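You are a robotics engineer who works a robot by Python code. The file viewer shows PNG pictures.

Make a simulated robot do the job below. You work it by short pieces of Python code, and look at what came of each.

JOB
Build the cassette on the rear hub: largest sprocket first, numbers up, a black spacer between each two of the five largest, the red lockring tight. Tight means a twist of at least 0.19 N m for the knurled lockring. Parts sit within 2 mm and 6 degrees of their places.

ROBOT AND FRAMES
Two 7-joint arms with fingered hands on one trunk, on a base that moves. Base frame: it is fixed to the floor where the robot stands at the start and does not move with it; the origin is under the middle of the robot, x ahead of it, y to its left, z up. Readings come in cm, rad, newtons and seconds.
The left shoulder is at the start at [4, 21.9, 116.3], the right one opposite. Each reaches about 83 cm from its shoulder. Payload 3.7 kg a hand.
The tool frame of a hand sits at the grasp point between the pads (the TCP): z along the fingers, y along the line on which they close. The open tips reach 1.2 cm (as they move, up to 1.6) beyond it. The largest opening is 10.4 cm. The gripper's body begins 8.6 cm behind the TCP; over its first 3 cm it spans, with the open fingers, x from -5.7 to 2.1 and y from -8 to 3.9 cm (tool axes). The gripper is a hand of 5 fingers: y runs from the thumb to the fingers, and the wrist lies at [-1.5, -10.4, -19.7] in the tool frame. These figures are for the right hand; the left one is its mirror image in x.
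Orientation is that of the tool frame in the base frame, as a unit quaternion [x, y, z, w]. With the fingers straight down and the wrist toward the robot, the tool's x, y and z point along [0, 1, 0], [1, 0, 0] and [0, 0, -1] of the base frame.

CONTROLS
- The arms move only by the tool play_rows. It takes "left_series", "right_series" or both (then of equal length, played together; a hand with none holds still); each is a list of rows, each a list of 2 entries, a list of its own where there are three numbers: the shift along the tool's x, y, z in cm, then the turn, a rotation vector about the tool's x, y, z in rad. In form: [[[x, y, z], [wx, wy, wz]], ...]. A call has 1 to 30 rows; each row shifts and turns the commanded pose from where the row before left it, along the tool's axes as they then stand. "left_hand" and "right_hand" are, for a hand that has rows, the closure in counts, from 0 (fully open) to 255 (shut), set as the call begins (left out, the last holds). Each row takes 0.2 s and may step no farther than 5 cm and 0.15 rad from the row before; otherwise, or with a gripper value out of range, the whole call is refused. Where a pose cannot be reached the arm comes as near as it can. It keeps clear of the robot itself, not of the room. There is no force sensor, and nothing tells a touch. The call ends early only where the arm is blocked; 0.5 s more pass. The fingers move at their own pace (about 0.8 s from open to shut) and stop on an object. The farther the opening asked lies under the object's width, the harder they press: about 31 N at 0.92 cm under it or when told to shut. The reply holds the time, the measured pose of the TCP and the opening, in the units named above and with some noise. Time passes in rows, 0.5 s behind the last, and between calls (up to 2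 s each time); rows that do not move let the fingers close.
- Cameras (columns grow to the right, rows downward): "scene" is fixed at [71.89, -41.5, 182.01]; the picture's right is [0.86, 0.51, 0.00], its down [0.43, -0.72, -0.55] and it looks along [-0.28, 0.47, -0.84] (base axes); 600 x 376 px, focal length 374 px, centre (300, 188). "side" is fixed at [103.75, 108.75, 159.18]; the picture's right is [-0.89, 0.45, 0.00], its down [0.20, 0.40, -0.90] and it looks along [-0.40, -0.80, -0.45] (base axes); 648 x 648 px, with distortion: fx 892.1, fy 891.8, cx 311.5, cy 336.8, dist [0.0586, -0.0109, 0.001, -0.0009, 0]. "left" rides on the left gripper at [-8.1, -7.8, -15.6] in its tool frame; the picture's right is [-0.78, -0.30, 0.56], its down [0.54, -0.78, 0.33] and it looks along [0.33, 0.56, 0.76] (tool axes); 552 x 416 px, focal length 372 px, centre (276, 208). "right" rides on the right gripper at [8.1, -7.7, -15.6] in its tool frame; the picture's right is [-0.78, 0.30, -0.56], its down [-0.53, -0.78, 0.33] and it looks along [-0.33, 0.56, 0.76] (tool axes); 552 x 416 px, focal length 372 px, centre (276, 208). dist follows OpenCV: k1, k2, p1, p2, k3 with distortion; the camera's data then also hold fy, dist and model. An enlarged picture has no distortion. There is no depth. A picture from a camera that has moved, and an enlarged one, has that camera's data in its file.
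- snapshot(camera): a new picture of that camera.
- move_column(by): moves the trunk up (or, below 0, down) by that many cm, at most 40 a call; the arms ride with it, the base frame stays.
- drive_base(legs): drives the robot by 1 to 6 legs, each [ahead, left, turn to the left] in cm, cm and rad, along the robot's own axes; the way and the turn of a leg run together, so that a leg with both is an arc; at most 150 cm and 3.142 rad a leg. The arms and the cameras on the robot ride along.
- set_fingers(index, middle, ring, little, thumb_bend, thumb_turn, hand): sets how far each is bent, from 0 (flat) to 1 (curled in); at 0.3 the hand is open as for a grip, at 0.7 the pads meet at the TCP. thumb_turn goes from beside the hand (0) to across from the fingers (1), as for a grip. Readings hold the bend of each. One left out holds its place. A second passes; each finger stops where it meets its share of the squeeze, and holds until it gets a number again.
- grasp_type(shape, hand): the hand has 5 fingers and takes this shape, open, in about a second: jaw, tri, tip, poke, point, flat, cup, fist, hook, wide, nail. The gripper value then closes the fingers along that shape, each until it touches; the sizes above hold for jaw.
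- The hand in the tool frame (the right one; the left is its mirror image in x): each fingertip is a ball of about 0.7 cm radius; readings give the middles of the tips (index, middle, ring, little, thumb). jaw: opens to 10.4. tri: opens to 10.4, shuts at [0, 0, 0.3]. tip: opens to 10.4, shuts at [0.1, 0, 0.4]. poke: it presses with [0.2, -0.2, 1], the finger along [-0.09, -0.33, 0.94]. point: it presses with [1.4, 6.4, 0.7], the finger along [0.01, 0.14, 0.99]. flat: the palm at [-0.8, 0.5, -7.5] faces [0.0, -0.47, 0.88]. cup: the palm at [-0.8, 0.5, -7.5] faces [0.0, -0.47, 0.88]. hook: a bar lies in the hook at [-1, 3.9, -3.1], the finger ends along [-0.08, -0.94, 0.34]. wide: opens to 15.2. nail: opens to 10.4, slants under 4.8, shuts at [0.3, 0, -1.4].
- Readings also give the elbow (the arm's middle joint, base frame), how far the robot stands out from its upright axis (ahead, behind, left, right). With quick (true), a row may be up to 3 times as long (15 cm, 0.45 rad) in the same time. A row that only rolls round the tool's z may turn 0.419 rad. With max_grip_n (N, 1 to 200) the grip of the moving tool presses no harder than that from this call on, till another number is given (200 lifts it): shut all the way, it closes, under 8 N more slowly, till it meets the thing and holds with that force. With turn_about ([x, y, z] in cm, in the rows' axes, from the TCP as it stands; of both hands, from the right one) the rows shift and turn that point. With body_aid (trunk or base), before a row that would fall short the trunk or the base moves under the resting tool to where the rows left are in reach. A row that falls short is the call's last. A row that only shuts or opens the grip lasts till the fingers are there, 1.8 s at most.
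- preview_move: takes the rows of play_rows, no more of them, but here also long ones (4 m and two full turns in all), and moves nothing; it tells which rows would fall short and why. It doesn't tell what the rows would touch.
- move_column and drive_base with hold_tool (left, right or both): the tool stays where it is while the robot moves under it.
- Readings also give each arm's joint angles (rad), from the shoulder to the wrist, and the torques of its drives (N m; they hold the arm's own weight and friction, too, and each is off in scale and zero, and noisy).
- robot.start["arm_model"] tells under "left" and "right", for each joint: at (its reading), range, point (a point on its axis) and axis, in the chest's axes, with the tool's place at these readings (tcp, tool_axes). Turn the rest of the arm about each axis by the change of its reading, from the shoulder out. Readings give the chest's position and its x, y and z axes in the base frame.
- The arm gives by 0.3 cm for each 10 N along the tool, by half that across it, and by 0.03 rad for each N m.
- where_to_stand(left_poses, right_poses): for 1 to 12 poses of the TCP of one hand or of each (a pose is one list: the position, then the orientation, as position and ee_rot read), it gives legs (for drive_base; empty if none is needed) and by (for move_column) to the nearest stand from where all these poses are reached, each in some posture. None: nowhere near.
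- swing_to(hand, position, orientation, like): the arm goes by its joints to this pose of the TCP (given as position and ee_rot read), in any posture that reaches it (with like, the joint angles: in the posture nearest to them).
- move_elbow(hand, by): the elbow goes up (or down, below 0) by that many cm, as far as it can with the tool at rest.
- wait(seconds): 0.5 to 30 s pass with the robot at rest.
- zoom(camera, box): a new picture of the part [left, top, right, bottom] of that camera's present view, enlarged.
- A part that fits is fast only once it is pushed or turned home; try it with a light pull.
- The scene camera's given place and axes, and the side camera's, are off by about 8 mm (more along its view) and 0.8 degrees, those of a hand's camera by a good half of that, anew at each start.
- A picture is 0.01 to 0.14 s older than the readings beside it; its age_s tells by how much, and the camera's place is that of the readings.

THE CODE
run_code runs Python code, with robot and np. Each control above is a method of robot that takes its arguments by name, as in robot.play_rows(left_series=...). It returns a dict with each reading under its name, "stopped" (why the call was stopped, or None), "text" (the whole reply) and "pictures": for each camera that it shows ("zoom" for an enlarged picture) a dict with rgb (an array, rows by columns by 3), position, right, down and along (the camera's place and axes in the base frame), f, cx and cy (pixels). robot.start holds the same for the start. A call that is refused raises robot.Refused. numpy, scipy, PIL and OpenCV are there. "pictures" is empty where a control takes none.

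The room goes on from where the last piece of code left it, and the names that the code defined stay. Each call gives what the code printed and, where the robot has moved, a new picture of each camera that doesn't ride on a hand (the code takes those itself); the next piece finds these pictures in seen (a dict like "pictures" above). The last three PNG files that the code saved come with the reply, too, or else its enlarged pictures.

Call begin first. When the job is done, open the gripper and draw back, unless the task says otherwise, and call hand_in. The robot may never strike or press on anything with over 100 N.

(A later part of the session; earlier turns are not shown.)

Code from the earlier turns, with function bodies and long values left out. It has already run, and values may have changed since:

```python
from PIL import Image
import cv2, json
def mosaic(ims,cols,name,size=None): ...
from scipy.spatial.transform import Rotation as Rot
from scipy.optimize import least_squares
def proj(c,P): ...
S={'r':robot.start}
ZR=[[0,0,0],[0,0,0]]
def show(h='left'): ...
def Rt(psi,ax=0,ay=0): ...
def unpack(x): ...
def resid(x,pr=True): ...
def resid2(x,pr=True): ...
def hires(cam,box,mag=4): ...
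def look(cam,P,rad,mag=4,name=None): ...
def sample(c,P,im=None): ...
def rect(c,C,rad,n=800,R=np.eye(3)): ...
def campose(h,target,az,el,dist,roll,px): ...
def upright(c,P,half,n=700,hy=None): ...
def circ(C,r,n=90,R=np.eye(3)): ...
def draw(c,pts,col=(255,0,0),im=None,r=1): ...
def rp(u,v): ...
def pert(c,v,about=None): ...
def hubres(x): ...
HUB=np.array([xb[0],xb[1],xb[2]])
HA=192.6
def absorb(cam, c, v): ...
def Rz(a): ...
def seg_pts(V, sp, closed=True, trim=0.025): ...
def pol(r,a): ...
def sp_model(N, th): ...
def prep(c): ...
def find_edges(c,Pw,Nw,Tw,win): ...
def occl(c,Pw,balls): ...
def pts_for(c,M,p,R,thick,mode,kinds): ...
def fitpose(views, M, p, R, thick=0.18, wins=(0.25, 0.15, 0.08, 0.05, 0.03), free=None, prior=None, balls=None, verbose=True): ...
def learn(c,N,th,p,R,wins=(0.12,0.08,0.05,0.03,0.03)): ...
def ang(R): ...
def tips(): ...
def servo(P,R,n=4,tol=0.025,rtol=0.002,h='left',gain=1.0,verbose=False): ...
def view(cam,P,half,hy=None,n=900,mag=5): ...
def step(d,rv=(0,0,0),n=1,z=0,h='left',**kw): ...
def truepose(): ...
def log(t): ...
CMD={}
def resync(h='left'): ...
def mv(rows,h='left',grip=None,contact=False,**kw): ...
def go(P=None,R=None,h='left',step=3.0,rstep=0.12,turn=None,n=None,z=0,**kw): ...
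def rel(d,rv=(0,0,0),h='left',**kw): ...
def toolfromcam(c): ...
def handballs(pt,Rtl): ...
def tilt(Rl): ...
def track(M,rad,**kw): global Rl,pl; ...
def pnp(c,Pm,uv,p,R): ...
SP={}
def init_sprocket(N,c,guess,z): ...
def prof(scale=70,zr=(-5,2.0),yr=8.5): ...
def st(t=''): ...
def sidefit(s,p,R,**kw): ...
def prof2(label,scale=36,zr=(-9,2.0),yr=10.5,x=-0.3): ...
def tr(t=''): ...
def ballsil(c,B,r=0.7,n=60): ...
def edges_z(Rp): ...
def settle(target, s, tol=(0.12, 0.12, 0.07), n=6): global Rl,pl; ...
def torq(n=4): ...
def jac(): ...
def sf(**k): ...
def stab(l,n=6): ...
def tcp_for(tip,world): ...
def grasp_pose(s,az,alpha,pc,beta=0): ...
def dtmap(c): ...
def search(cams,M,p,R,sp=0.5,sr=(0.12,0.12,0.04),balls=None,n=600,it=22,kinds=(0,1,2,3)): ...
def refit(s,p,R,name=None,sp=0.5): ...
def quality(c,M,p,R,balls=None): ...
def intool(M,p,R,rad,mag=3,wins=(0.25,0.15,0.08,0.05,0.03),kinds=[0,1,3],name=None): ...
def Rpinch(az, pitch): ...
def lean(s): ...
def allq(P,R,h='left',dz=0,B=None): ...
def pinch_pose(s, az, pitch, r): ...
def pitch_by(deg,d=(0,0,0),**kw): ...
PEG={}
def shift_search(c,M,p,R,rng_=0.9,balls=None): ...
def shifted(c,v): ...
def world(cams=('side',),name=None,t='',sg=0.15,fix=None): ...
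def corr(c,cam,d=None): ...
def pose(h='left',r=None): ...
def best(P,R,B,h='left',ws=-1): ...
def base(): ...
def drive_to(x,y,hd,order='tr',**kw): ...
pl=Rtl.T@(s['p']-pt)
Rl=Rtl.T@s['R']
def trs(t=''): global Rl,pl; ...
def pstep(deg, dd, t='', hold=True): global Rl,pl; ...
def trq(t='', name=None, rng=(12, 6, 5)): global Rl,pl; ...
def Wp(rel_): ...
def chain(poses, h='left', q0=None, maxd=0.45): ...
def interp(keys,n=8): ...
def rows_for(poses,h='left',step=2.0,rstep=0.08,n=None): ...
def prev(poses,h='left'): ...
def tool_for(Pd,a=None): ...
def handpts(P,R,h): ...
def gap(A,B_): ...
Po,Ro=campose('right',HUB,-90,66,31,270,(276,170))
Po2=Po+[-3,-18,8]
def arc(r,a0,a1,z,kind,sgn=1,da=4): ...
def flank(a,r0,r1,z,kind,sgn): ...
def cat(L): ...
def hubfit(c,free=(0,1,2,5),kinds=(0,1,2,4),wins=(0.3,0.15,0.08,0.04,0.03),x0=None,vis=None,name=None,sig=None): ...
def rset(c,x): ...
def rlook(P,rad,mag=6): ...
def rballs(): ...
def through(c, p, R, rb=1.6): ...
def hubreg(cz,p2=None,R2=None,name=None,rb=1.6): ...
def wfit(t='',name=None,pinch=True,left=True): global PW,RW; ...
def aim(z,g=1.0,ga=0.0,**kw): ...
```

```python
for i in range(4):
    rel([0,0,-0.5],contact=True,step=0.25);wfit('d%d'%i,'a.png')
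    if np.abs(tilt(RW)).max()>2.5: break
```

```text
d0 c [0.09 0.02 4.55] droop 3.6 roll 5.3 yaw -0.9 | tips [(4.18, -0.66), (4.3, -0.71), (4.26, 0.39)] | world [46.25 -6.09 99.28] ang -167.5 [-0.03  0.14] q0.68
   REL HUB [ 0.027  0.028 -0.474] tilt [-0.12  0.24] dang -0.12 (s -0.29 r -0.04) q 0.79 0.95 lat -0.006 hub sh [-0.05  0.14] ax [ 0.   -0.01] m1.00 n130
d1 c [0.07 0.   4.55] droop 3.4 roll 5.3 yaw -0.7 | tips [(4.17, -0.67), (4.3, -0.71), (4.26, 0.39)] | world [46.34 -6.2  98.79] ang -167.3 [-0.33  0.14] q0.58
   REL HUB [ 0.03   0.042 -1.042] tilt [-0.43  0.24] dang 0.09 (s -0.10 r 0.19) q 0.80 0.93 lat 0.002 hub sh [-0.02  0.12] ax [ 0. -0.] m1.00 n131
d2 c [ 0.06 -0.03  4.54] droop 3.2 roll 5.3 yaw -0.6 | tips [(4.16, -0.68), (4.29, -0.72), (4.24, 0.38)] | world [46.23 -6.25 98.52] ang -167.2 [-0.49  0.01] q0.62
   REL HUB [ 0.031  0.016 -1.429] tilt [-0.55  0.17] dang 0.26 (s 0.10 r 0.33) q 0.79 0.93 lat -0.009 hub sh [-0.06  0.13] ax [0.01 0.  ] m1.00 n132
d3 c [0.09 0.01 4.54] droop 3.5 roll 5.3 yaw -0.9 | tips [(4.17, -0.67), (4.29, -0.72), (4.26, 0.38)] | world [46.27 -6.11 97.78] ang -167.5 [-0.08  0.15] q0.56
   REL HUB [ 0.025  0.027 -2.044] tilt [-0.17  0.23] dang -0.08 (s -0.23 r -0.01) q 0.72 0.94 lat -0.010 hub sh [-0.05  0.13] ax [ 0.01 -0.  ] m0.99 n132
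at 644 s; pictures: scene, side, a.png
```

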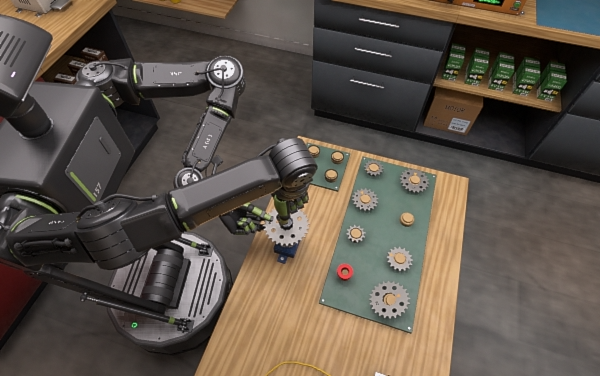

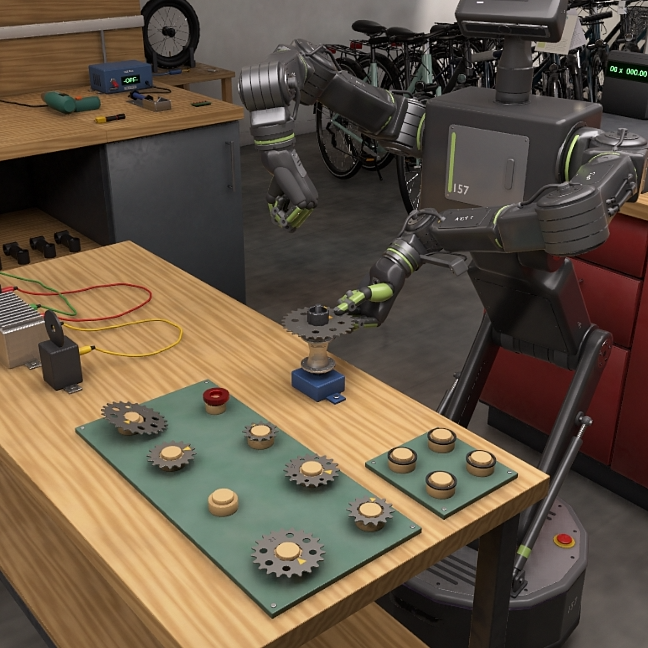

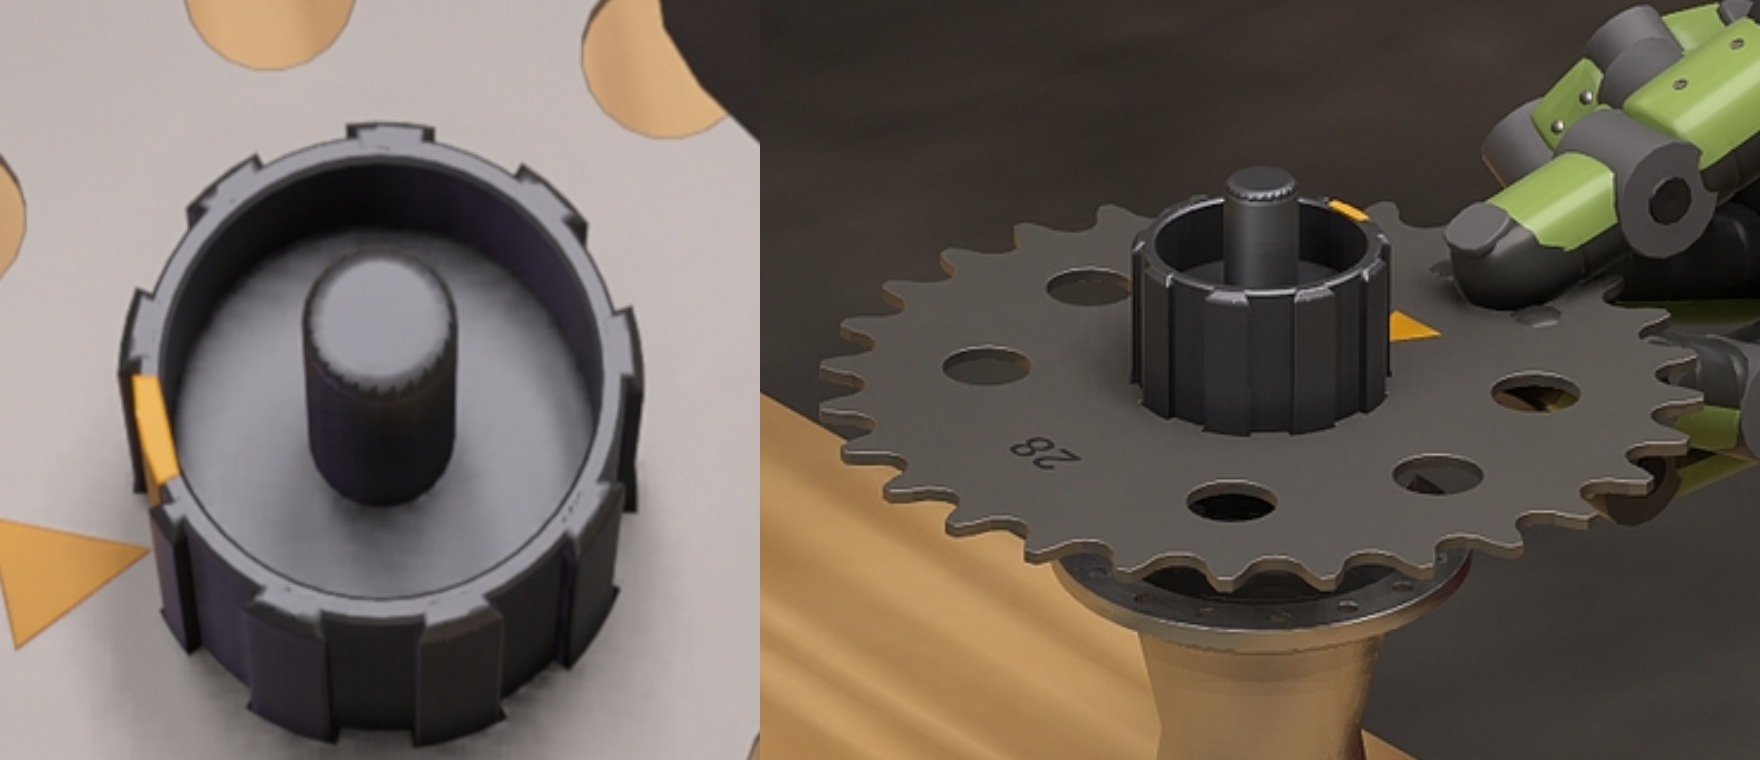

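```python
rel([0,0,-0.6],contact=True,step=0.25);wfit('e')
rel([0,0,-3.09-(PW-HUB)[2]-0.08],contact=True,step=0.2);wfit('seat','a.png');
```

```text
e c [ 0.1  -0.05  4.53] droop 2.8 roll 5.5 yaw -1.0 | tips [(4.16, -0.68), (4.28, -0.72), (4.23, 0.38)] | world [46.3  -6.26 97.25] ang -167.6 [-0.96 -0.25] q0.59
   REL HUB [ 0.03   0.019 -2.476] tilt [-1.   -0.14] dang -0.11 (s -0.26 r -0.03) q 0.68 0.91 lat -0.008 hub sh [-0.02  0.14] ax [ 0. -0.] m1.00 n130
seat c [ 0.11 -0.35  4.58] droop -1.4 roll 5.4 yaw -1.0 | tips [(4.26, -0.68), (4.39, -0.71), (4.26, 0.39)] | world [46.31 -6.05 96.94] ang -167.1 [-5.12 -1.18] q0.62
   REL HUB [ 0.011  0.014 -2.911] tilt [-5.14 -1.03] dang 0.26 (s 0.10 r 0.34) q 0.71 0.91 lat -0.008 hub sh [-0.03  0.12] ax [ 0. -0.] m1.00 n132
at 646 s; pictures: scene, side, a.png
```

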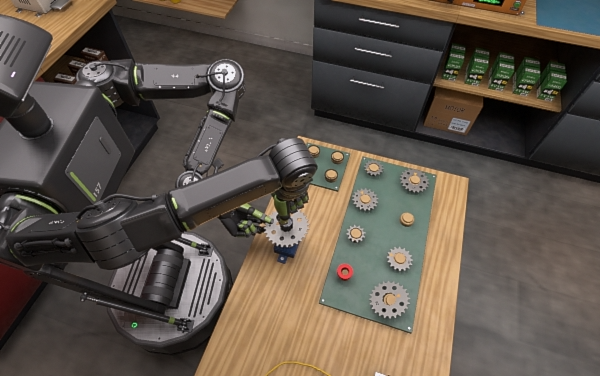

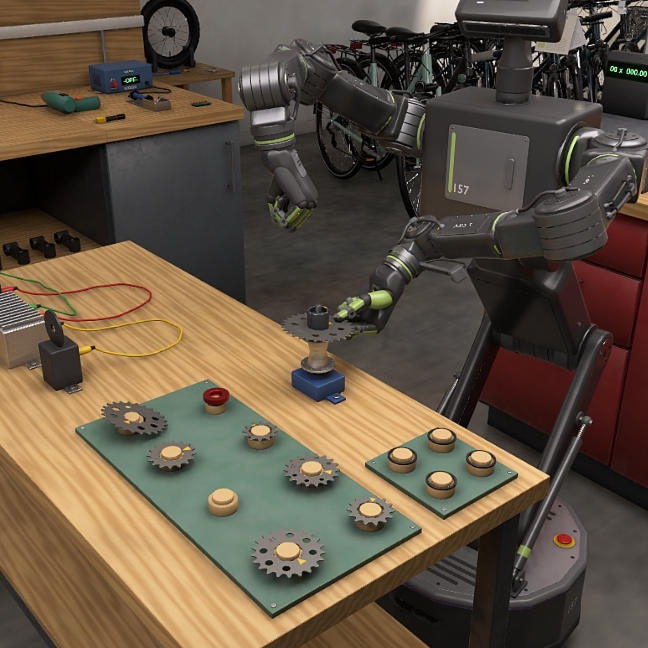

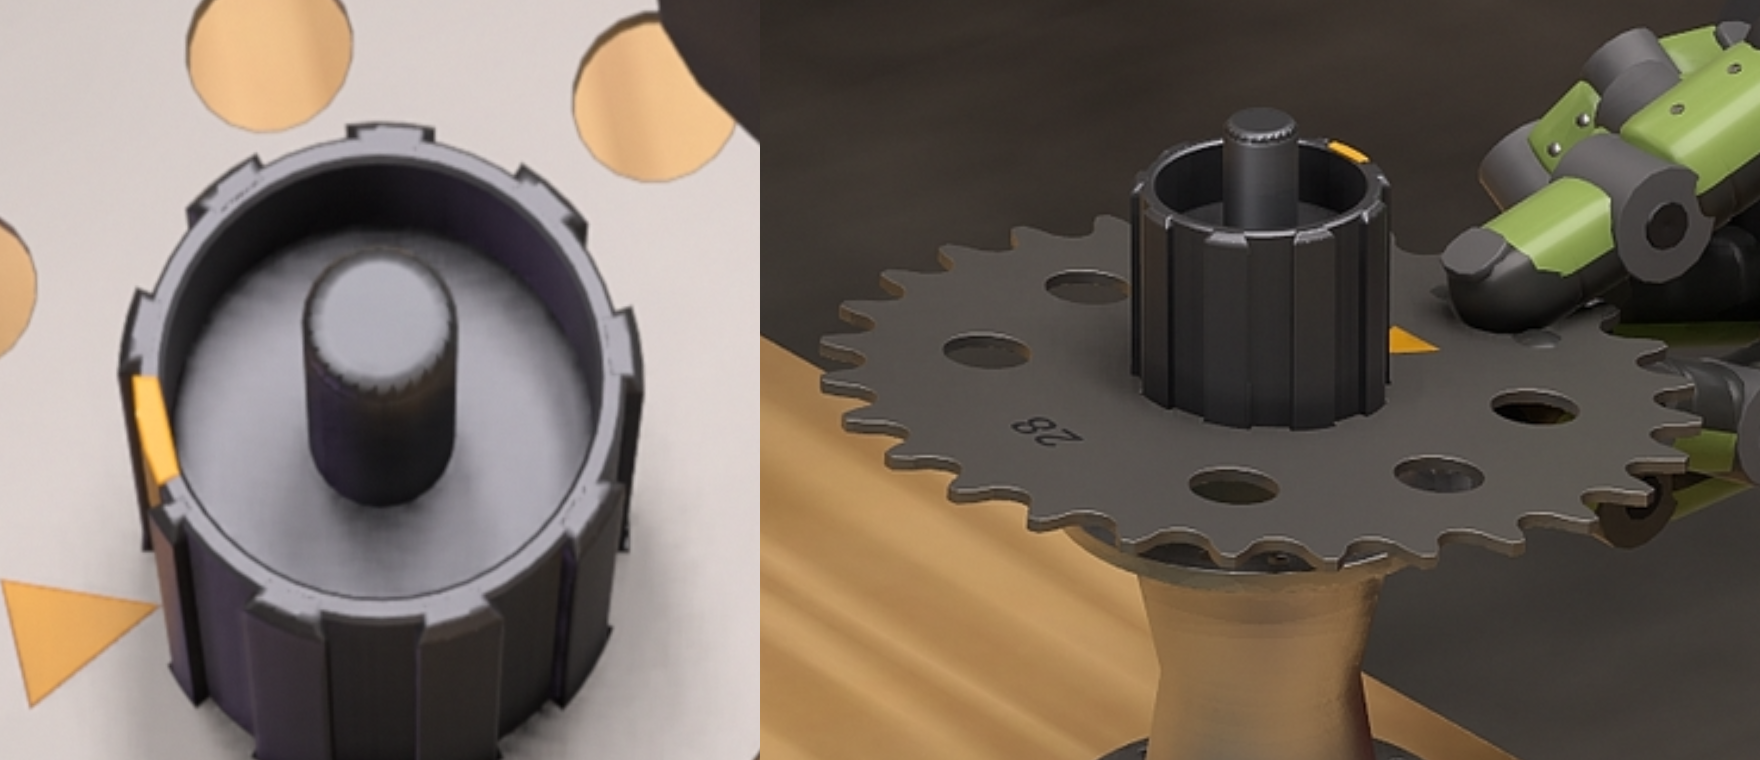

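```python
rel([0,0,0.22],contact=True);wfit('ease')
mv([ZR]*3,grip=222,contact=True);st()
d=Rz(14)[:,0]
rel(-1.5*d,contact=True,step=0.5);rel(-3.0*d,contact=True,step=1)
RW=Rz(HA);PW=HUB+[0,0,-3.09]
wfit('free','a.png',left=False);
```

```text
ease c [ 0.12 -0.25  4.58] droop -0.2 roll 5.4 yaw -1.1 | tips [(4.24, -0.67), (4.36, -0.7), (4.26, 0.39)] | world [46.28 -6.19 96.83] ang -167.3 [-3.65 -0.83] q0.62
   REL HUB [ 0.016  0.016 -2.96 ] tilt [-3.75 -0.7 ] dang 0.02 (s -0.14 r 0.10) q 0.68 0.91 lat -0.012 hub sh [-0.05  0.14] ax [ 0. -0.] m1.00 n134
 w 1.29 p [41.73, -7.27, 96.12] tips [[-0.87, 1.41, 0.4], [0.97, 1.36, 0.37], [2.5, -0.74, -5.65], [0.0, -1.52, 0.27]] bend [0.64, 0.65, 0.96, 0.96, 0.65, 1.0]
   REL HUB [ 0.033  0.012 -3.096] tilt [-0.02  0.07] dang 0.00 (s -0.17 r 0.09) q 0.73 0.94 lat -0.015 hub sh [-0.04  0.14] ax [-0.   -0.01] m0.99 n130
at 650 s; pictures: scene, side, a.png
```

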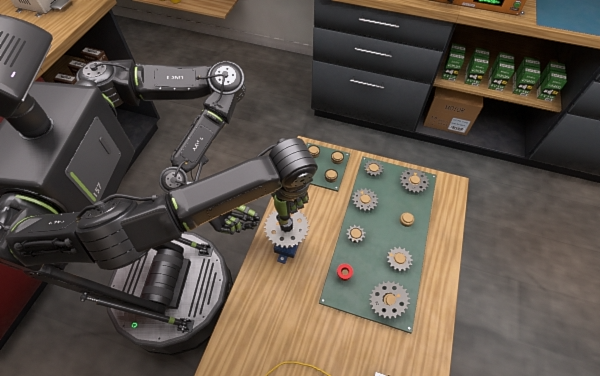

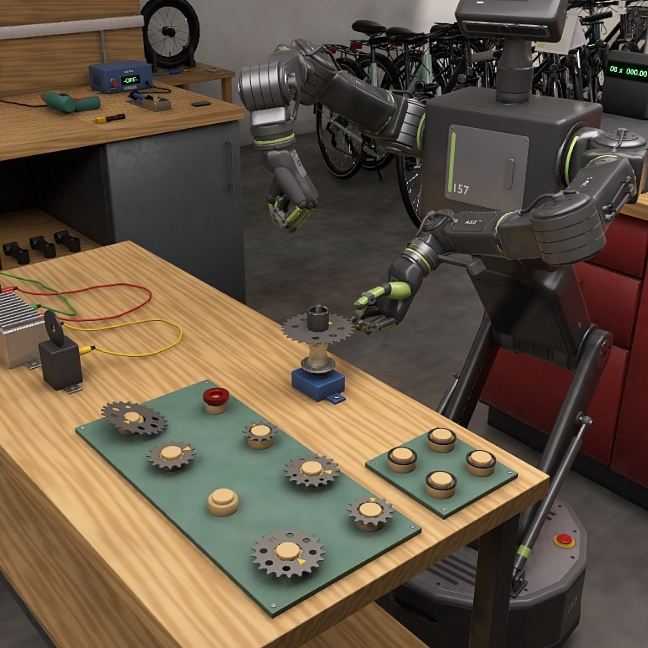

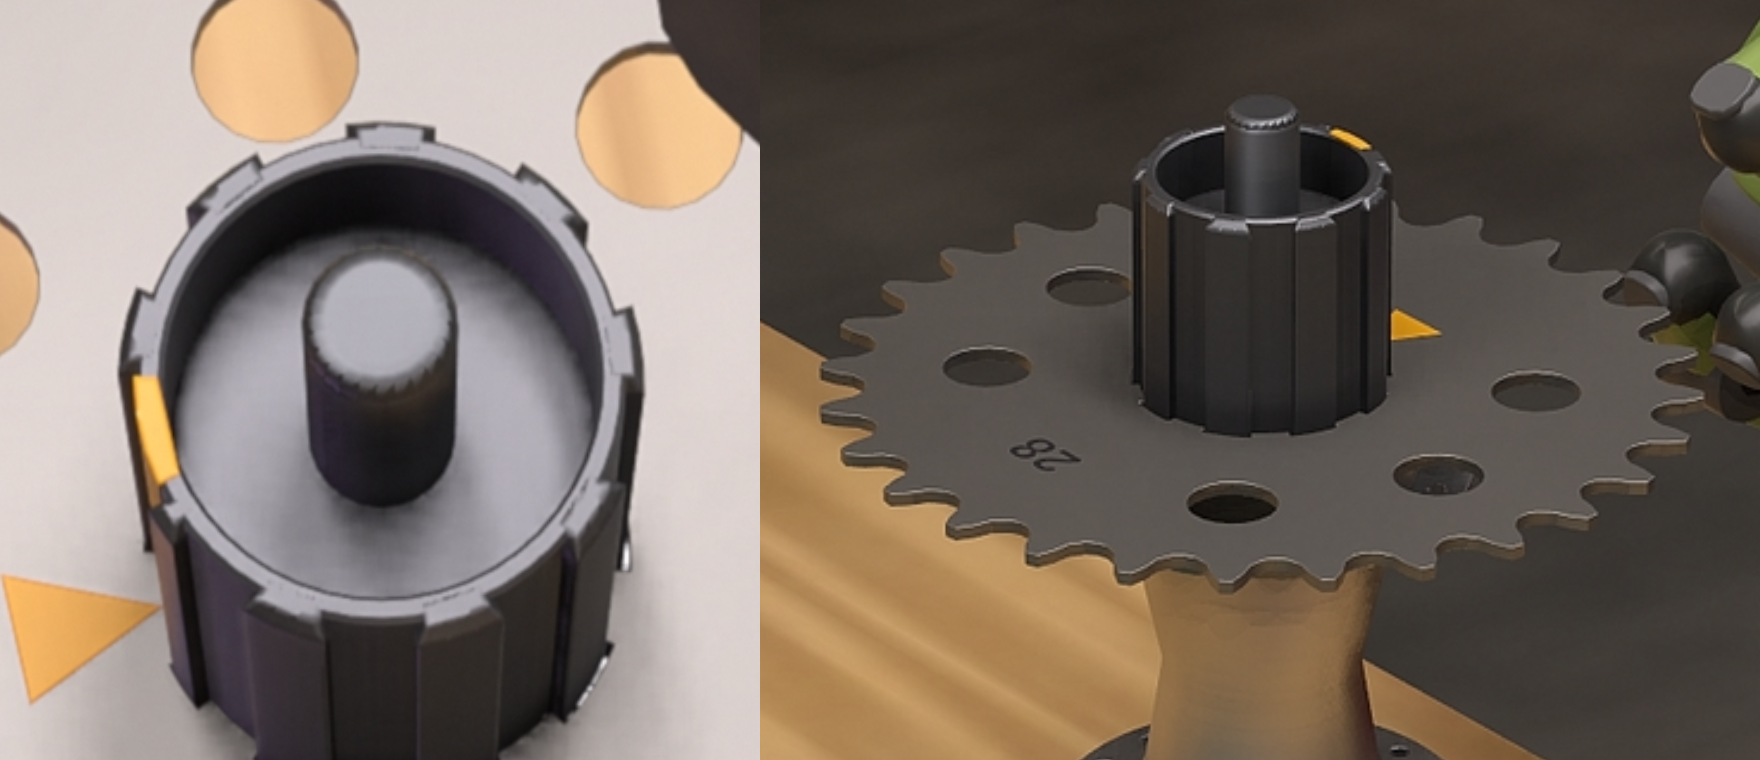

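```python
Z28=PW[2];print(Z28)
resync('left');resync('right')
go(Po2,Ro,h='right',step=3)
rel([-2,2,14],step=3);show()
SPC={1:(38.27,18.09),2:(36.63,25.3),3:(44.4,27.05),4:(46.04,19.81)}
def rng_(P,B,zs,h='left'):
    o=[]
    for psi in range(-270,91,15):
        m=min(best([P[0],P[1],z],Rt(psi),B,h)[0] for z in zs);o.append('#' if m>0.35 else '+' if m>0.15 else '.')
    return ''.join(o)
print('            '+''.join('%-6d'%p for p in range(-270,91,90)))
for B in[(13.8,-7.2,0.075,116),(5,-10,0.1,116),(5,-10,0.1,122),(8,-15,0.2,116),(0,-8,0,116),(8,-10,-0.2,116)]:
    print(B)
    for nm,P,zs in(('hub',HUB,(97,104)),('s1',SPC[1],(88,95)),('s2',SPC[2],(88,95)),('s3',SPC[3],(88,95)),('21',PEG[21],(88,95)),('18',PEG[18],(88,95)),('16',PEG[16],(88,95))): print('  %-9s'%nm,rng_(P,B,zs))
```

```text
96.65401795113269
left p [ 35.58  -6.43 110.53] yaw -42.53 z [0.97   0.2343 0.0642] w 1.28 q [ 1.85  0.39 -1.66  2.34  0.78 -1.57 -1.26] elb [ 11.  17. 124.]
            -270  -180  -90   0     90    
(13.8, -7.2, 0.075, 116)
Traceback (most recent call last):
  File "code118", line 14, in <module>
    for nm,P,zs in(('hub',HUB,(97,104)),('s1',SPC[1],(88,95)),('s2',SPC[2],(88,95)),('s3',SPC[3],(88,95)),('21',PEG[21],(88,95)),('18',PEG[18],(88,95)),('16',PEG[16],(88,95))): print('  %-9s'%nm,rng_(P,B,zs))
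                                                                                                                ~~~^^^^
KeyError: 21
at 654 s; pictures: scene, side
```

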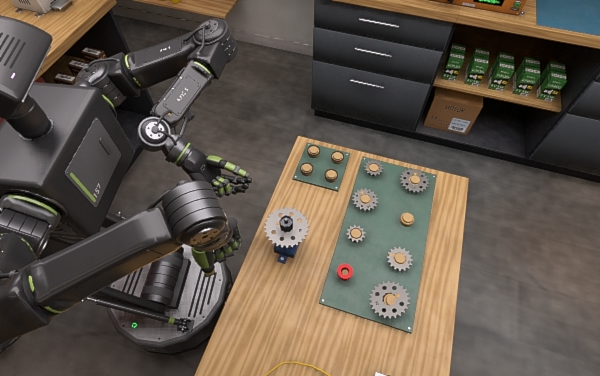

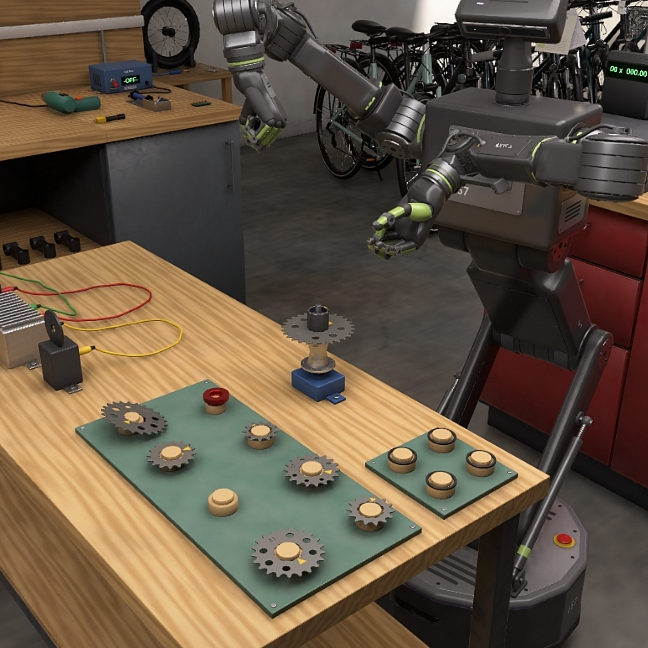

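```python
print(PEG)
print('            '+''.join('%-6d'%p for p in range(-270,91,90)))
for B in[(-5,-25.7,0.43,116),(13.8,-7.2,0.075,116),(5,-10,0.1,116),(0,-8,0,116),(0,-14,0.2,116),(8,-10,-0.2,116)]:
    print(B)
    for nm,P,zs in(('hub',HUB,(97,104)),('s1',SPC[1],(88,95)),('s2',SPC[2],(88,95)),('s3',SPC[3],(88,95)),('21',SP[21]['p'],(88,95)),('18',SP[18]['p'],(88,95)),('16',SP[16]['p'],(88,95))): print('  %-9s'%nm,rng_(P,B,zs))
```

```text
{'24': array([77.48546537, -6.83185951, 88.25378148]), '16': array([74.87551856,  4.82854455, 88.19347576]), '28': array([72.07225965, 17.43529383, 88.24758095]), '21': array([69.03609416, 31.08019529, 88.27262581]), '12': array([61.5376826 ,  5.5278647 , 88.26543885]), '18': array([58.90457972, 17.05210664, 88.15329789]), '14': array([56.34338759, 28.74998749, 88.27448062]), 'lock': array([63.94316122, -6.2224846 , 89.02901649]), 's1': array([38.27082244, 18.0877694 , 88.23937286]), 's2': array([36.6342425 , 25.30022124, 88.19111987]), 's3': array([44.40116644, 27.04789567, 88.213298  ]), 's4': array([46.03946826, 19.81156959, 88.25976982])}
            -270  -180  -90   0     90    
(-5, -25.7, 0.43, 116)
  hub       ............###########+.
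  s1        ##+++.......+############
  s2        ##+++.........###########
  s3        ##..............#########
  21        .........................
  18        .........................
  16        .........................
(13.8, -7.2, 0.075, 116)
  hub       ...++++######++...+++++..
  s1        ...+++###++++............
  s2        ....+++++##+++...........
  s3        ....+++++######++........
  21        #+++.........############
  18        +....++++##########+####+
  16        ............+##########+.
(5, -10, 0.1, 116)
  hub       +.....++##############+++
  s1        ....+++#######++.......+.
  s2        +....++++######++.......+
  s3        ++....++++########+++++++
  21        ................########.
  18        #++.......+##############
  16        ................#####....
(0, -8, 0, 116)
  hub       +......++##############++
  s1        ....++++#######++.....++.
  s2        +....++++#######++.....++
  s3        ++....++++#########++##++
  21        .................######..
  18        +++........+############+
  16        .........................
(0, -14, 0.2, 116)
  hub       +.......++#############++
  s1        ++...++++########++++++#+
  s2        ++....++++#########++++#+
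  s3        #+++..+...+##############
  21        .........................
  18        #.............###########
  16        .........................
(8, -10, -0.2, 116)
  hub       ..+++++#####++......+++..
  s1        ...+.+++++++++...........
  s2        ......+++##++++..........
  s3        .....+++##++###+++.......
  21        ###+.........+###########
  18        ++...++++##############++
  16        +...........+###########+
at 654 s; pictures: none, as the robot has not moved
```

```python
drive_to(5,-10,0.1,order='rt')
show();show('right')
R=Rt(-122);P=np.array([*SPC[4],106.]);print(allq(P,R))
poses=[]
p0,R0=CMD['left'][:2];rv=Rot.from_matrix(R@R0.T).as_rotvec()
for t in np.linspace(0.1,1,10): poses.append((p0+(P-p0)*t,Rot.from_rotvec(rv*t).as_matrix()@R0))
prev(poses)
```

```text
base [ 4.44 -9.9   0.1 ] chest [4.67, -9.86, 115.91]
left p [ 49.01  -4.24 110.63] yaw -60.03 z [ 0.9942 -0.0836  0.0671] w 1.28 q [ 1.85  0.39 -1.66  2.35  0.78 -1.57 -1.26] elb [ 34.  25. 124.]
right p [ 54.11 -30.35 119.07] yaw 124.93 z [ 0.3176 -0.3381 -0.8859] w 0.02 q [ 2.42  0.64 -2.11  1.33 -0.78  1.69  1.62] elb [ 30. -47. 135.]
[(0.33, [2.05, 0.82, -2.03, 1.36, 2.53, -1.68, -1.75], [25.0, 36.0, 126.0]), (0.36, [2.12, 0.8, -2.15, 1.36, -0.55, 1.64, 1.34], [25.0, 36.0, 127.0])]
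every row is in reach
left fingertips at the last pose, as now bent (base frame): [[44.5, 19.1, 105.2], [46.0, 18.1, 105.2], [48.5, 19.0, 111.1], [49.5, 18.5, 111.8], [46.8, 21.0, 105.3]]
at 657 s; pictures: scene, side
```

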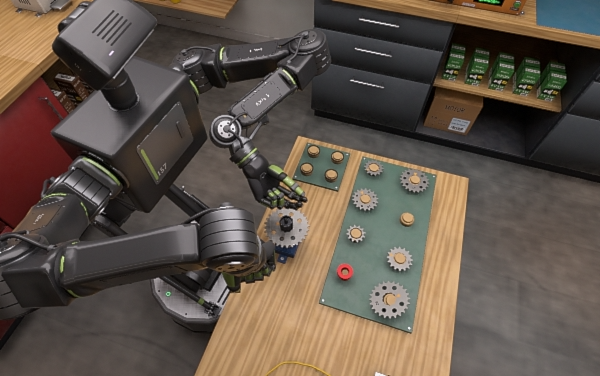

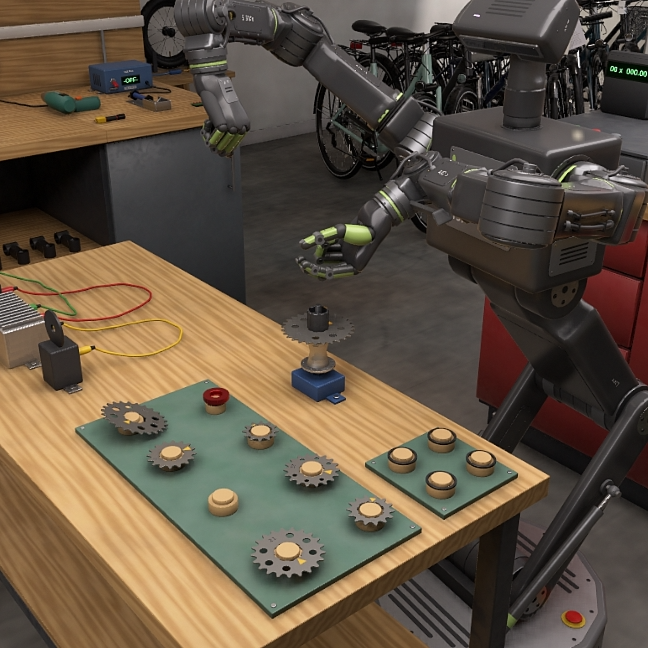

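```python
poses=[(P_+[0,0,2.5*np.sin(np.pi*(i+1)/10)],R_) for i,(P_,R_) in enumerate(poses)]
mv(rows_for(poses,step=3,rstep=0.1),grip=115,max_grip_n=10);show()
go([*SPC[4],92.0],R,step=3);show();st()
C=np.array([*SPC[4],88.0])
c=look('left',C,3.0,5);Image.fromarray(c['rgb']).save('a.png')
Image.fromarray(rect(c,C,2.6,900)).save('b.png')
Image.fromarray(view('side',C+[0,0,0.5],4.5,3.5,1000,6)['rgb']).save('c.png')
```

```text
left p [ 45.96  19.85 106.01] yaw -122.05 z [-0.0038  0.0011 -1.    ] w 5.58 q [ 1.62  0.86 -1.34  1.37  2.22 -1.88 -1.52] elb [ 26.  37. 118.]
left p [45.87 19.66 91.77] yaw -122.05 z [-6.3e-03 -3.0e-04 -1.0e+00] w 5.58 q [ 1.39  0.88 -1.44  1.41  2.1  -1.64 -1.7 ] elb [ 25.  38. 112.]
 w 5.58 p [45.87, 19.66, 91.47] tips [[-0.89, 3.62, 0.46], [0.95, 3.51, 0.48], [2.56, -0.76, -5.47], [0.12, -3.59, 0.33]] bend [0.47, 0.48, 0.95, 0.96, 0.5, 1.0]
at 663 s; pictures: scene, side, a.png, b.png, c.png
```

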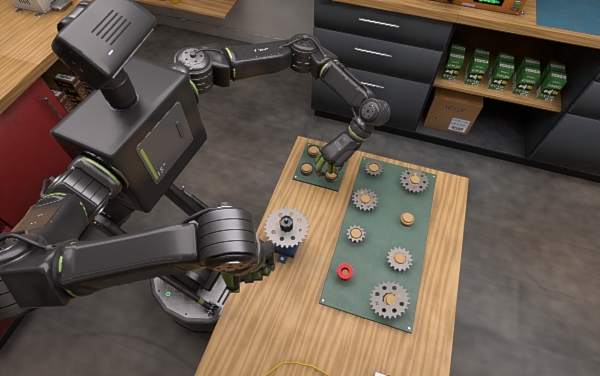

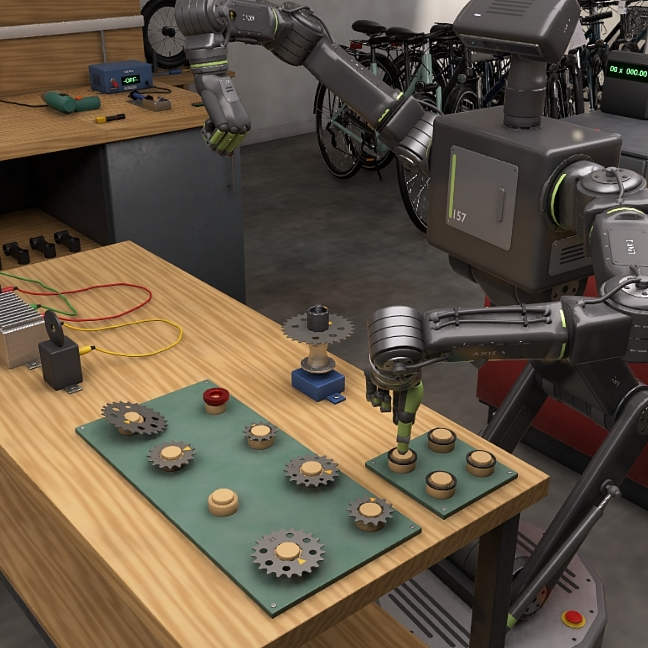

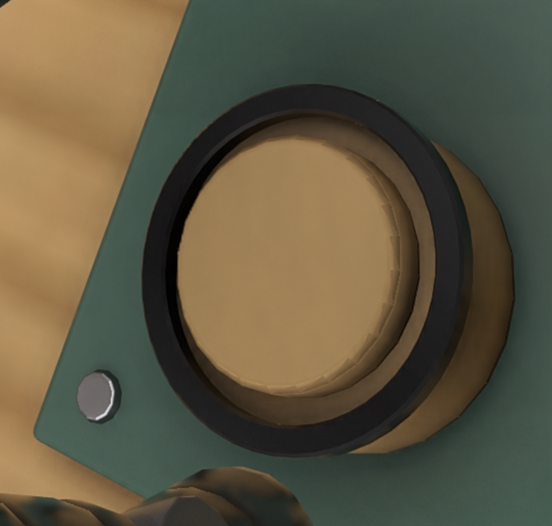

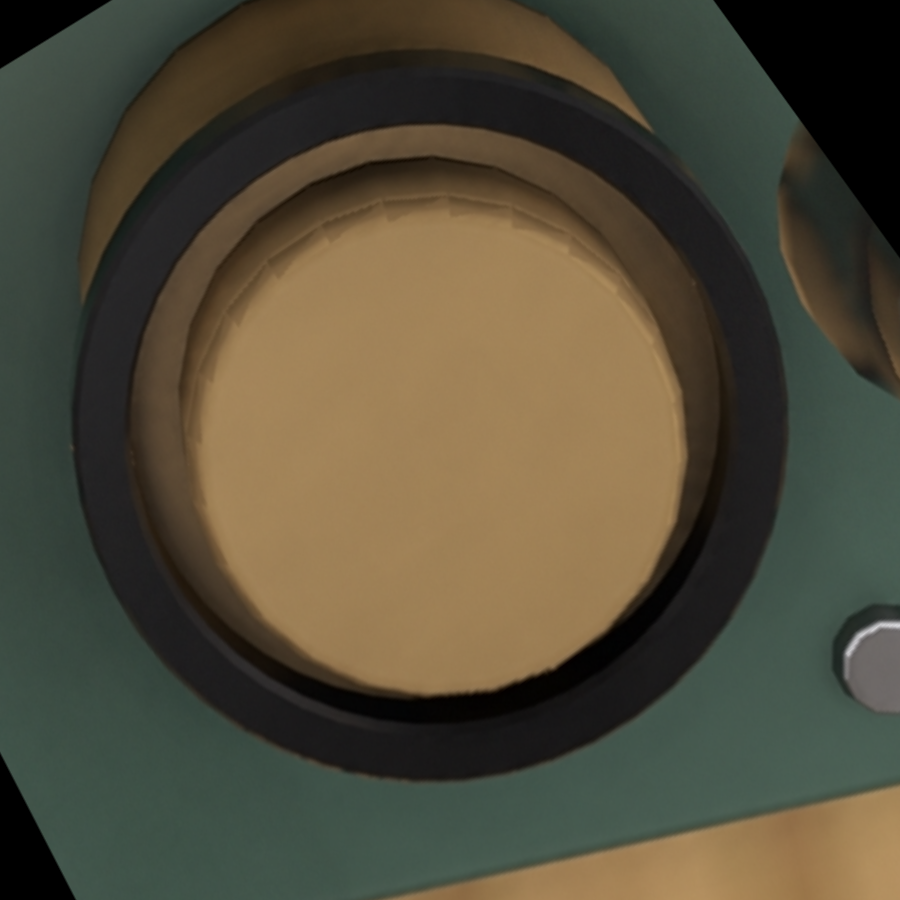

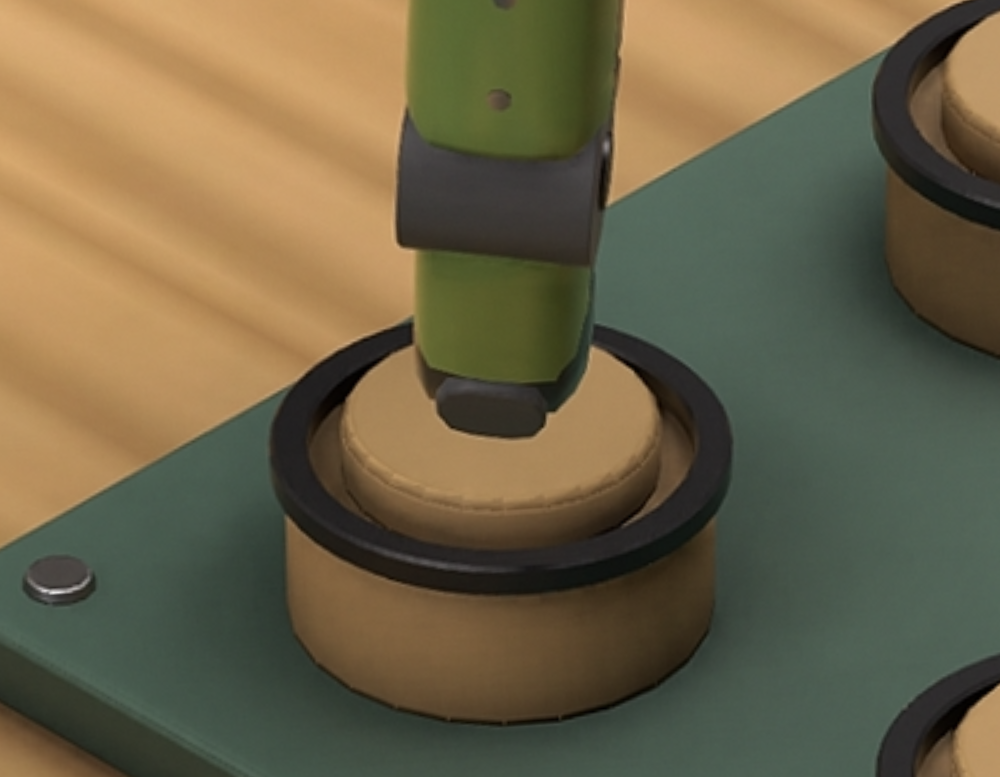

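```python
def pedges(c,Pw,Nw,Tw,win,pol=1,ch=None):
    # edges with polarity: brighter along the outward normal
    uv=proj(c,Pw);t=proj(c,Pw+1e-3*Tw)-uv;n0=proj(c,Pw+1e-3*Nw)-uv
    t/=np.linalg.norm(t,axis=1)[:,None]+1e-12;n=np.stack([t[:,1],-t[:,0]],1);n*=np.sign((n*n0).sum(1))[:,None]
    scale=c['f']/((Pw-c['position'])@c['along']);w=max(2.0,win*np.median(scale))
    s_=np.arange(-np.ceil(w)-2,np.ceil(w)+2.1,0.5);g=uv[:,None]+s_[None,:,None]*n[:,None]-0.5
    im=prep(c);im=im.mean(2) if ch is None else im@np.array(ch,np.float32)
    v=cv2.remap(im,g[...,0].astype(np.float32),g[...,1].astype(np.float32),cv2.INTER_CUBIC,borderMode=cv2.BORDER_REPLICATE)
    G=(v[:,2:]-v[:,:-2])*(pol if pol else 1);G=G if pol else np.abs(G);s_=s_[1:-1]
    pk=(G[:,1:-1]>=G[:,:-2])&(G[:,1:-1]>G[:,2:]);sc=np.where(pk,G[:,1:-1]*np.exp(-0.5*(s_[1:-1]/(0.9*w))**2),0)
    i=sc.argmax(1)+1;j=np.arange(len(i));a,b,d=G[j,i-1],G[j,i],G[j,i+1];off=s_[i]+0.25*np.clip((a-d)/(a-2*b+d-1e-9),-2,2)
    H,W=im.shape[:2];ok=(sc.max(1)>0.8)&(np.abs(off)<w)&(uv[:,0]>w+3)&(uv[:,1]>w+3)&(uv[:,0]<W-w-3)&(uv[:,1]<H-w-3)
    return uv+off[:,None]*n,n,np.where(ok,np.minimum(1,b/4),0),scale
RD=np.array([2.08,1.76,0.3])
def ringpts(c,p,R,D,inner=(True,True)):
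    a=np.arange(120)*np.pi/60;e=np.stack([np.cos(a),np.sin(a),0*a],1);v=R.T@(c['position']-p);v[2]=0;v/=np.linalg.norm(v);f=e@v
    out=[(e,0,(f>0)*1.,e)]
    k=np.zeros(120,bool)
    if inner[0]: k|=f>0.2
    if inner[1]: k|=f<-0.3
    out.append((e[k],1,(f[k]<0)*1.,-e[k]))
    E=np.concatenate([o[0] for o in out]);I=np.concatenate([np.full(len(o[0]),o[1]) for o in out]);Z=np.concatenate([o[2] for o in out]);N=np.concatenate([o[3] for o in out])
    return E,I,Z,N
def ringfit(views,p,R,D=None,fitD=False,wins=(0.3,0.15,0.08,0.04,0.03),balls=None,st_=0.1,sp=1.0,name=None,pol=1,ch=None):
    # views: (cam, sigma of shift, inner edges(near,far))
    D=(RD if D is None else D).copy();p=np.array(p,float);p0,R0=p.copy(),R.copy();sh=np.zeros((len(views),3))
    pts=lambda G,p,R,D:p+(G[0]*D[G[1]][:,None]-np.outer(G[2],[0,0,D[2]]))@R.T
    for win in wins:
      for rep in range(2):
        dat=[]
        for vi,(c,sg,inn) in enumerate(views):
            G=ringpts(c,p,R,D,inn);Pw=pts(G,p+sh[vi],R,D);e,n,w,sc=pedges(c,Pw,G[3]@R.T,np.cross([0,0,1],G[3])@R.T,win,pol,ch);vis=occl(c,Pw,balls);w=w*vis;k=w>0
            dat.append((tuple(g[k] for g in G),e[k],n[k],w[k],sc[k],vis.sum()))
        def res(x,raw=False):
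            R2=Rot.from_rotvec([x[3],x[4],0]).as_matrix()@R;D2=D+x[5:8];o=[]
            for vi,(c,sg,inn) in enumerate(views):
                G,e,n,w,sc,nv=dat[vi];d=((proj(c,pts(G,p+x[:3]+x[8+3*vi:11+3*vi],R2,D2))-e)*n).sum(1)/sc
                if raw: o.append(d);continue
                u=d/(0.35*win);o.append(np.sqrt(w)*np.sign(u)*np.sqrt(np.log1p(u*u))*0.35*win/0.04)
            if raw: return o
            for vi,v in enumerate(views): o.append(x[8+3*vi:11+3*vi]/max(v[1],1e-4))
            o+=[x[5:8]/(0.3 if fitD else 1e-4),(p+x[:3]-p0)/sp,(R2[:2,2]-R0[:2,2])/st_];return np.concatenate(o)
        o=least_squares(res,np.r_[np.zeros(8),sh.ravel()],method='lm',max_nfev=300);raw=res(o.x,True)
        p=p+o.x[:3];R=Rot.from_rotvec([o.x[3],o.x[4],0]).as_matrix()@R;D=D+o.x[5:8];sh=o.x[8:].reshape(-1,3)
    q=[round(float((np.abs(d)<0.015).sum()/max(1,dat[i][5])),2) for i,d in enumerate(raw)]
    if name:
        ims=[]
        for vi,(c,sg,inn) in enumerate(views):
            Pw=pts(ringpts(c,p,R,D,inn),p+sh[vi],R,D);u=upright(c,p,3.3,700);ims.append(draw(u,Pw[occl(c,Pw,balls)]))
        mosaic(ims,len(ims),name)
    return p,R,D,sh,q
cs=look('side',C,3.2,6);pt,Rtl=pose();B=handballs(pt,Rtl)
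p,Rr,D,sh,q=ringfit([(c,0.3,(True,False)),(cs,0,(True,False))],C,np.eye(3),fitD=True,balls=B,st_=0.003,name='a.png');print(p,tilt(Rr),D,sh,q)
```

```text
[45.99873248 19.76765377 87.89368261] [ 0.01 -0.02] [2.08344115 1.75178349 0.25859187] [[-3.68959840e-02  7.73085292e-02 -9.61958128e-02]
 [ 3.68740339e-09 -9.01377028e-09  9.62506981e-09]] [0.94, 0.91]
at 663 s; pictures: a.png
```

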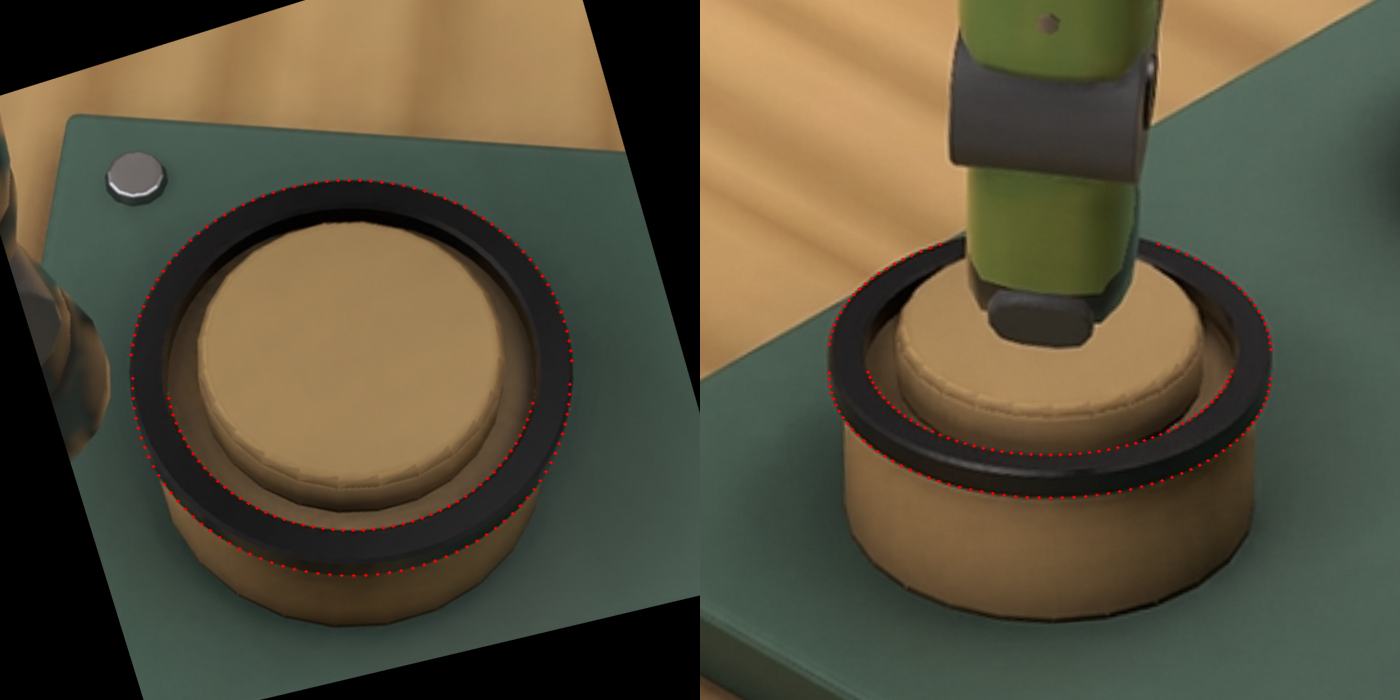

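```python
RD=D.copy()
def rtool(p,R,inner=(True,False),st_=0.05,name=None,wins=(0.3,0.15,0.08,0.04,0.03)):
    global pl,Rl,CL
    c=look('left',p,3.2,4);pt,Rtl=toolfromcam(c);B=handballs(pt,Rtl);CL=c
    p2,R2,_,_,q=ringfit([(c,0,inner)],p,R,balls=B,st_=st_,name=name,wins=wins)
    pl,Rl=Rtl.T@(p2-pt),Rtl.T@R2;return p2,R2,q[0]
def rtrack(t='',inner=(True,True),**kw):
    pt,Rtl=pose();p2,R2,q=rtool(pt+Rtl@pl,Rtl@Rl,inner,**kw)
    print(t,'in tool',pl.round(3),tilt(Rl),'world',p2.round(2),tilt(R2),'q',q,'w',S['r']['left_width'],[tips()[i].tolist() for i in(0,1,4)]);return p2,R2
def rsettle(pw,target=(0,-0.03,0.27),tol=(0.12,0.12,0.07),n=7):
    for i in range(n):
        p2,R2,q=rtool(pw,np.eye(3),st_=0.003);e=pl-np.array(target);print('  settle',pl.round(3),q)
        if q<0.5: raise RuntimeError('ring fit')
        if (np.abs(e)<tol).all() or i==n-1: break
        d=CMD['left'][1]@e*0.65
        if np.linalg.norm(d)<0.15: rel([0,0,0.25],contact=True);rel(d-[0,0,0.25],contact=True)
        else: rel(d,contact=True)
pw=p.copy()
go(pw+[0,0,1.6],R,step=1.5);p2,_,q=rtool(pw,np.eye(3),st_=0.003);print(pl,q)
rel(R@(pl-[0,-0.03,0.27]),step=0.5,contact=True)
rsettle(pw)
rtool(pw,np.eye(3),name='a.png');st()
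```

```text
[ 0.06286047 -0.19930716  1.682955  ] 0.96
  settle [-0.1    0.043  0.383] 0.88
  settle [-0.012  0.066  0.203] 0.92
 w 5.58 p [46.07, 19.99, 87.88] tips [[-0.89, 3.62, 0.46], [0.95, 3.51, 0.48], [2.56, -0.76, -5.47], [0.12, -3.59, 0.33]] bend [0.47, 0.48, 0.95, 0.96, 0.5, 1.0]
at 666 s; pictures: scene, side, a.png
```

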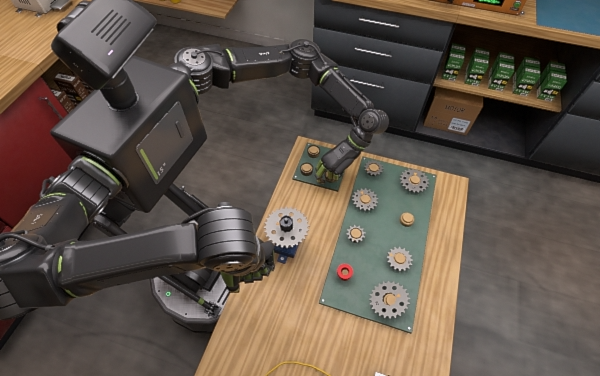

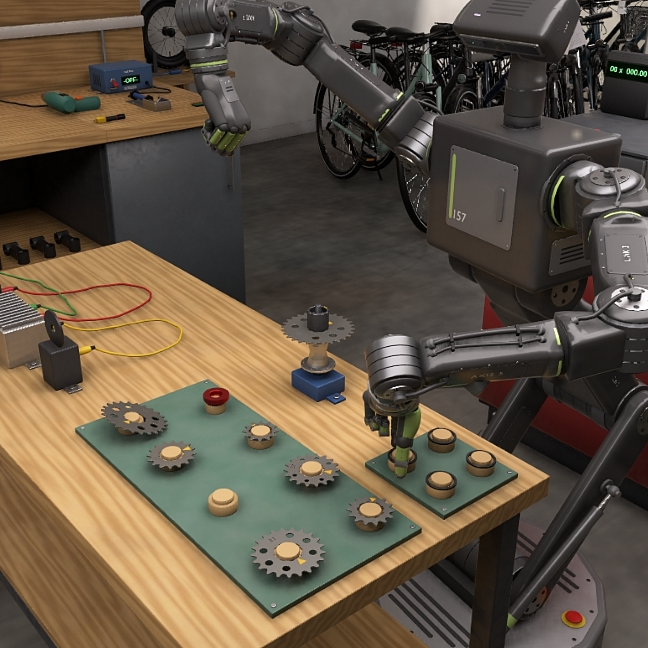

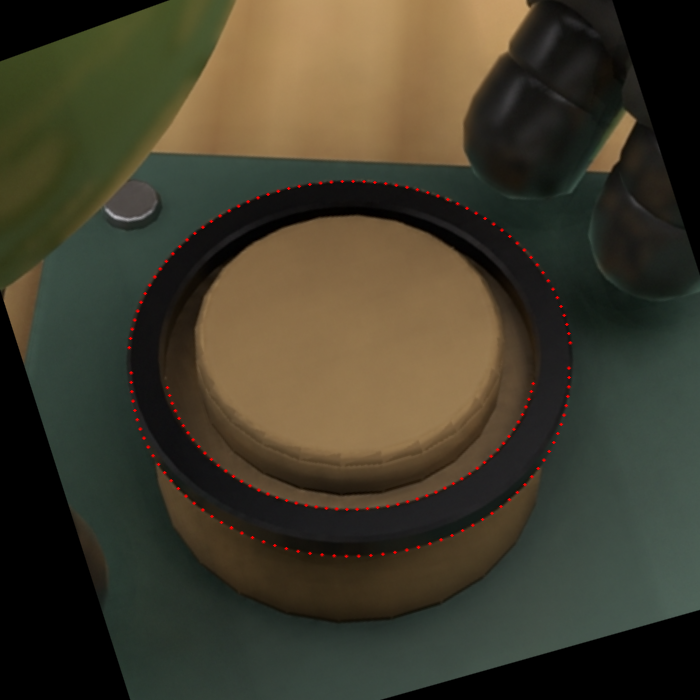

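```python
mv([ZR]*2,grip=138,contact=True,max_grip_n=5);rtrack('pre',inner=(True,False))
mv([ZR]*2,grip=255,contact=True,max_grip_n=5);rtrack('5N',inner=(True,False))
mv([ZR]*2,grip=255,contact=True,max_grip_n=9);rtrack('9N',inner=(True,False))
rel([0,0,1.5],step=0.5);rtrack('lift',name='a.png')
```

```text
pre in tool [-0.04   0.061  0.185] [-0.15 -0.3 ] world [45.98 19.84 87.74] [0.21 0.24] q 0.86 w 4.75 [[-0.9, 3.11, 0.51], [0.91, 3.08, 0.43], [-0.02, -3.23, 0.27]]
5N in tool [0.058 0.204 0.027] [ 1.45 -2.22] world [45.99 19.6  87.93] [2.68 1.04] q 0.42 w 3.43 [[-0.86, 2.4, 0.55], [0.89, 2.31, 0.46], [-0.02, -2.51, 0.3]]
9N in tool [-0.003  0.164 -0.097] [ 2.04 -4.22] world [45.98 19.65 88.08] [4.19 2.4 ] q 0.51 w 3.04 [[-0.98, 2.25, 0.47], [0.88, 2.16, 0.41], [0.01, -2.38, 0.32]]
lift in tool [-0.647 -0.55  -1.074] [ 0.25 -5.9 ] world [45.99 20.82 90.67] [3.57 4.74] q 0.18 w 1.91 [[-0.79, 1.2, 0.3], [0.96, 1.5, 0.28], [0.0, -1.48, 0.22]]
at 671 s; pictures: scene, side, a.png
```

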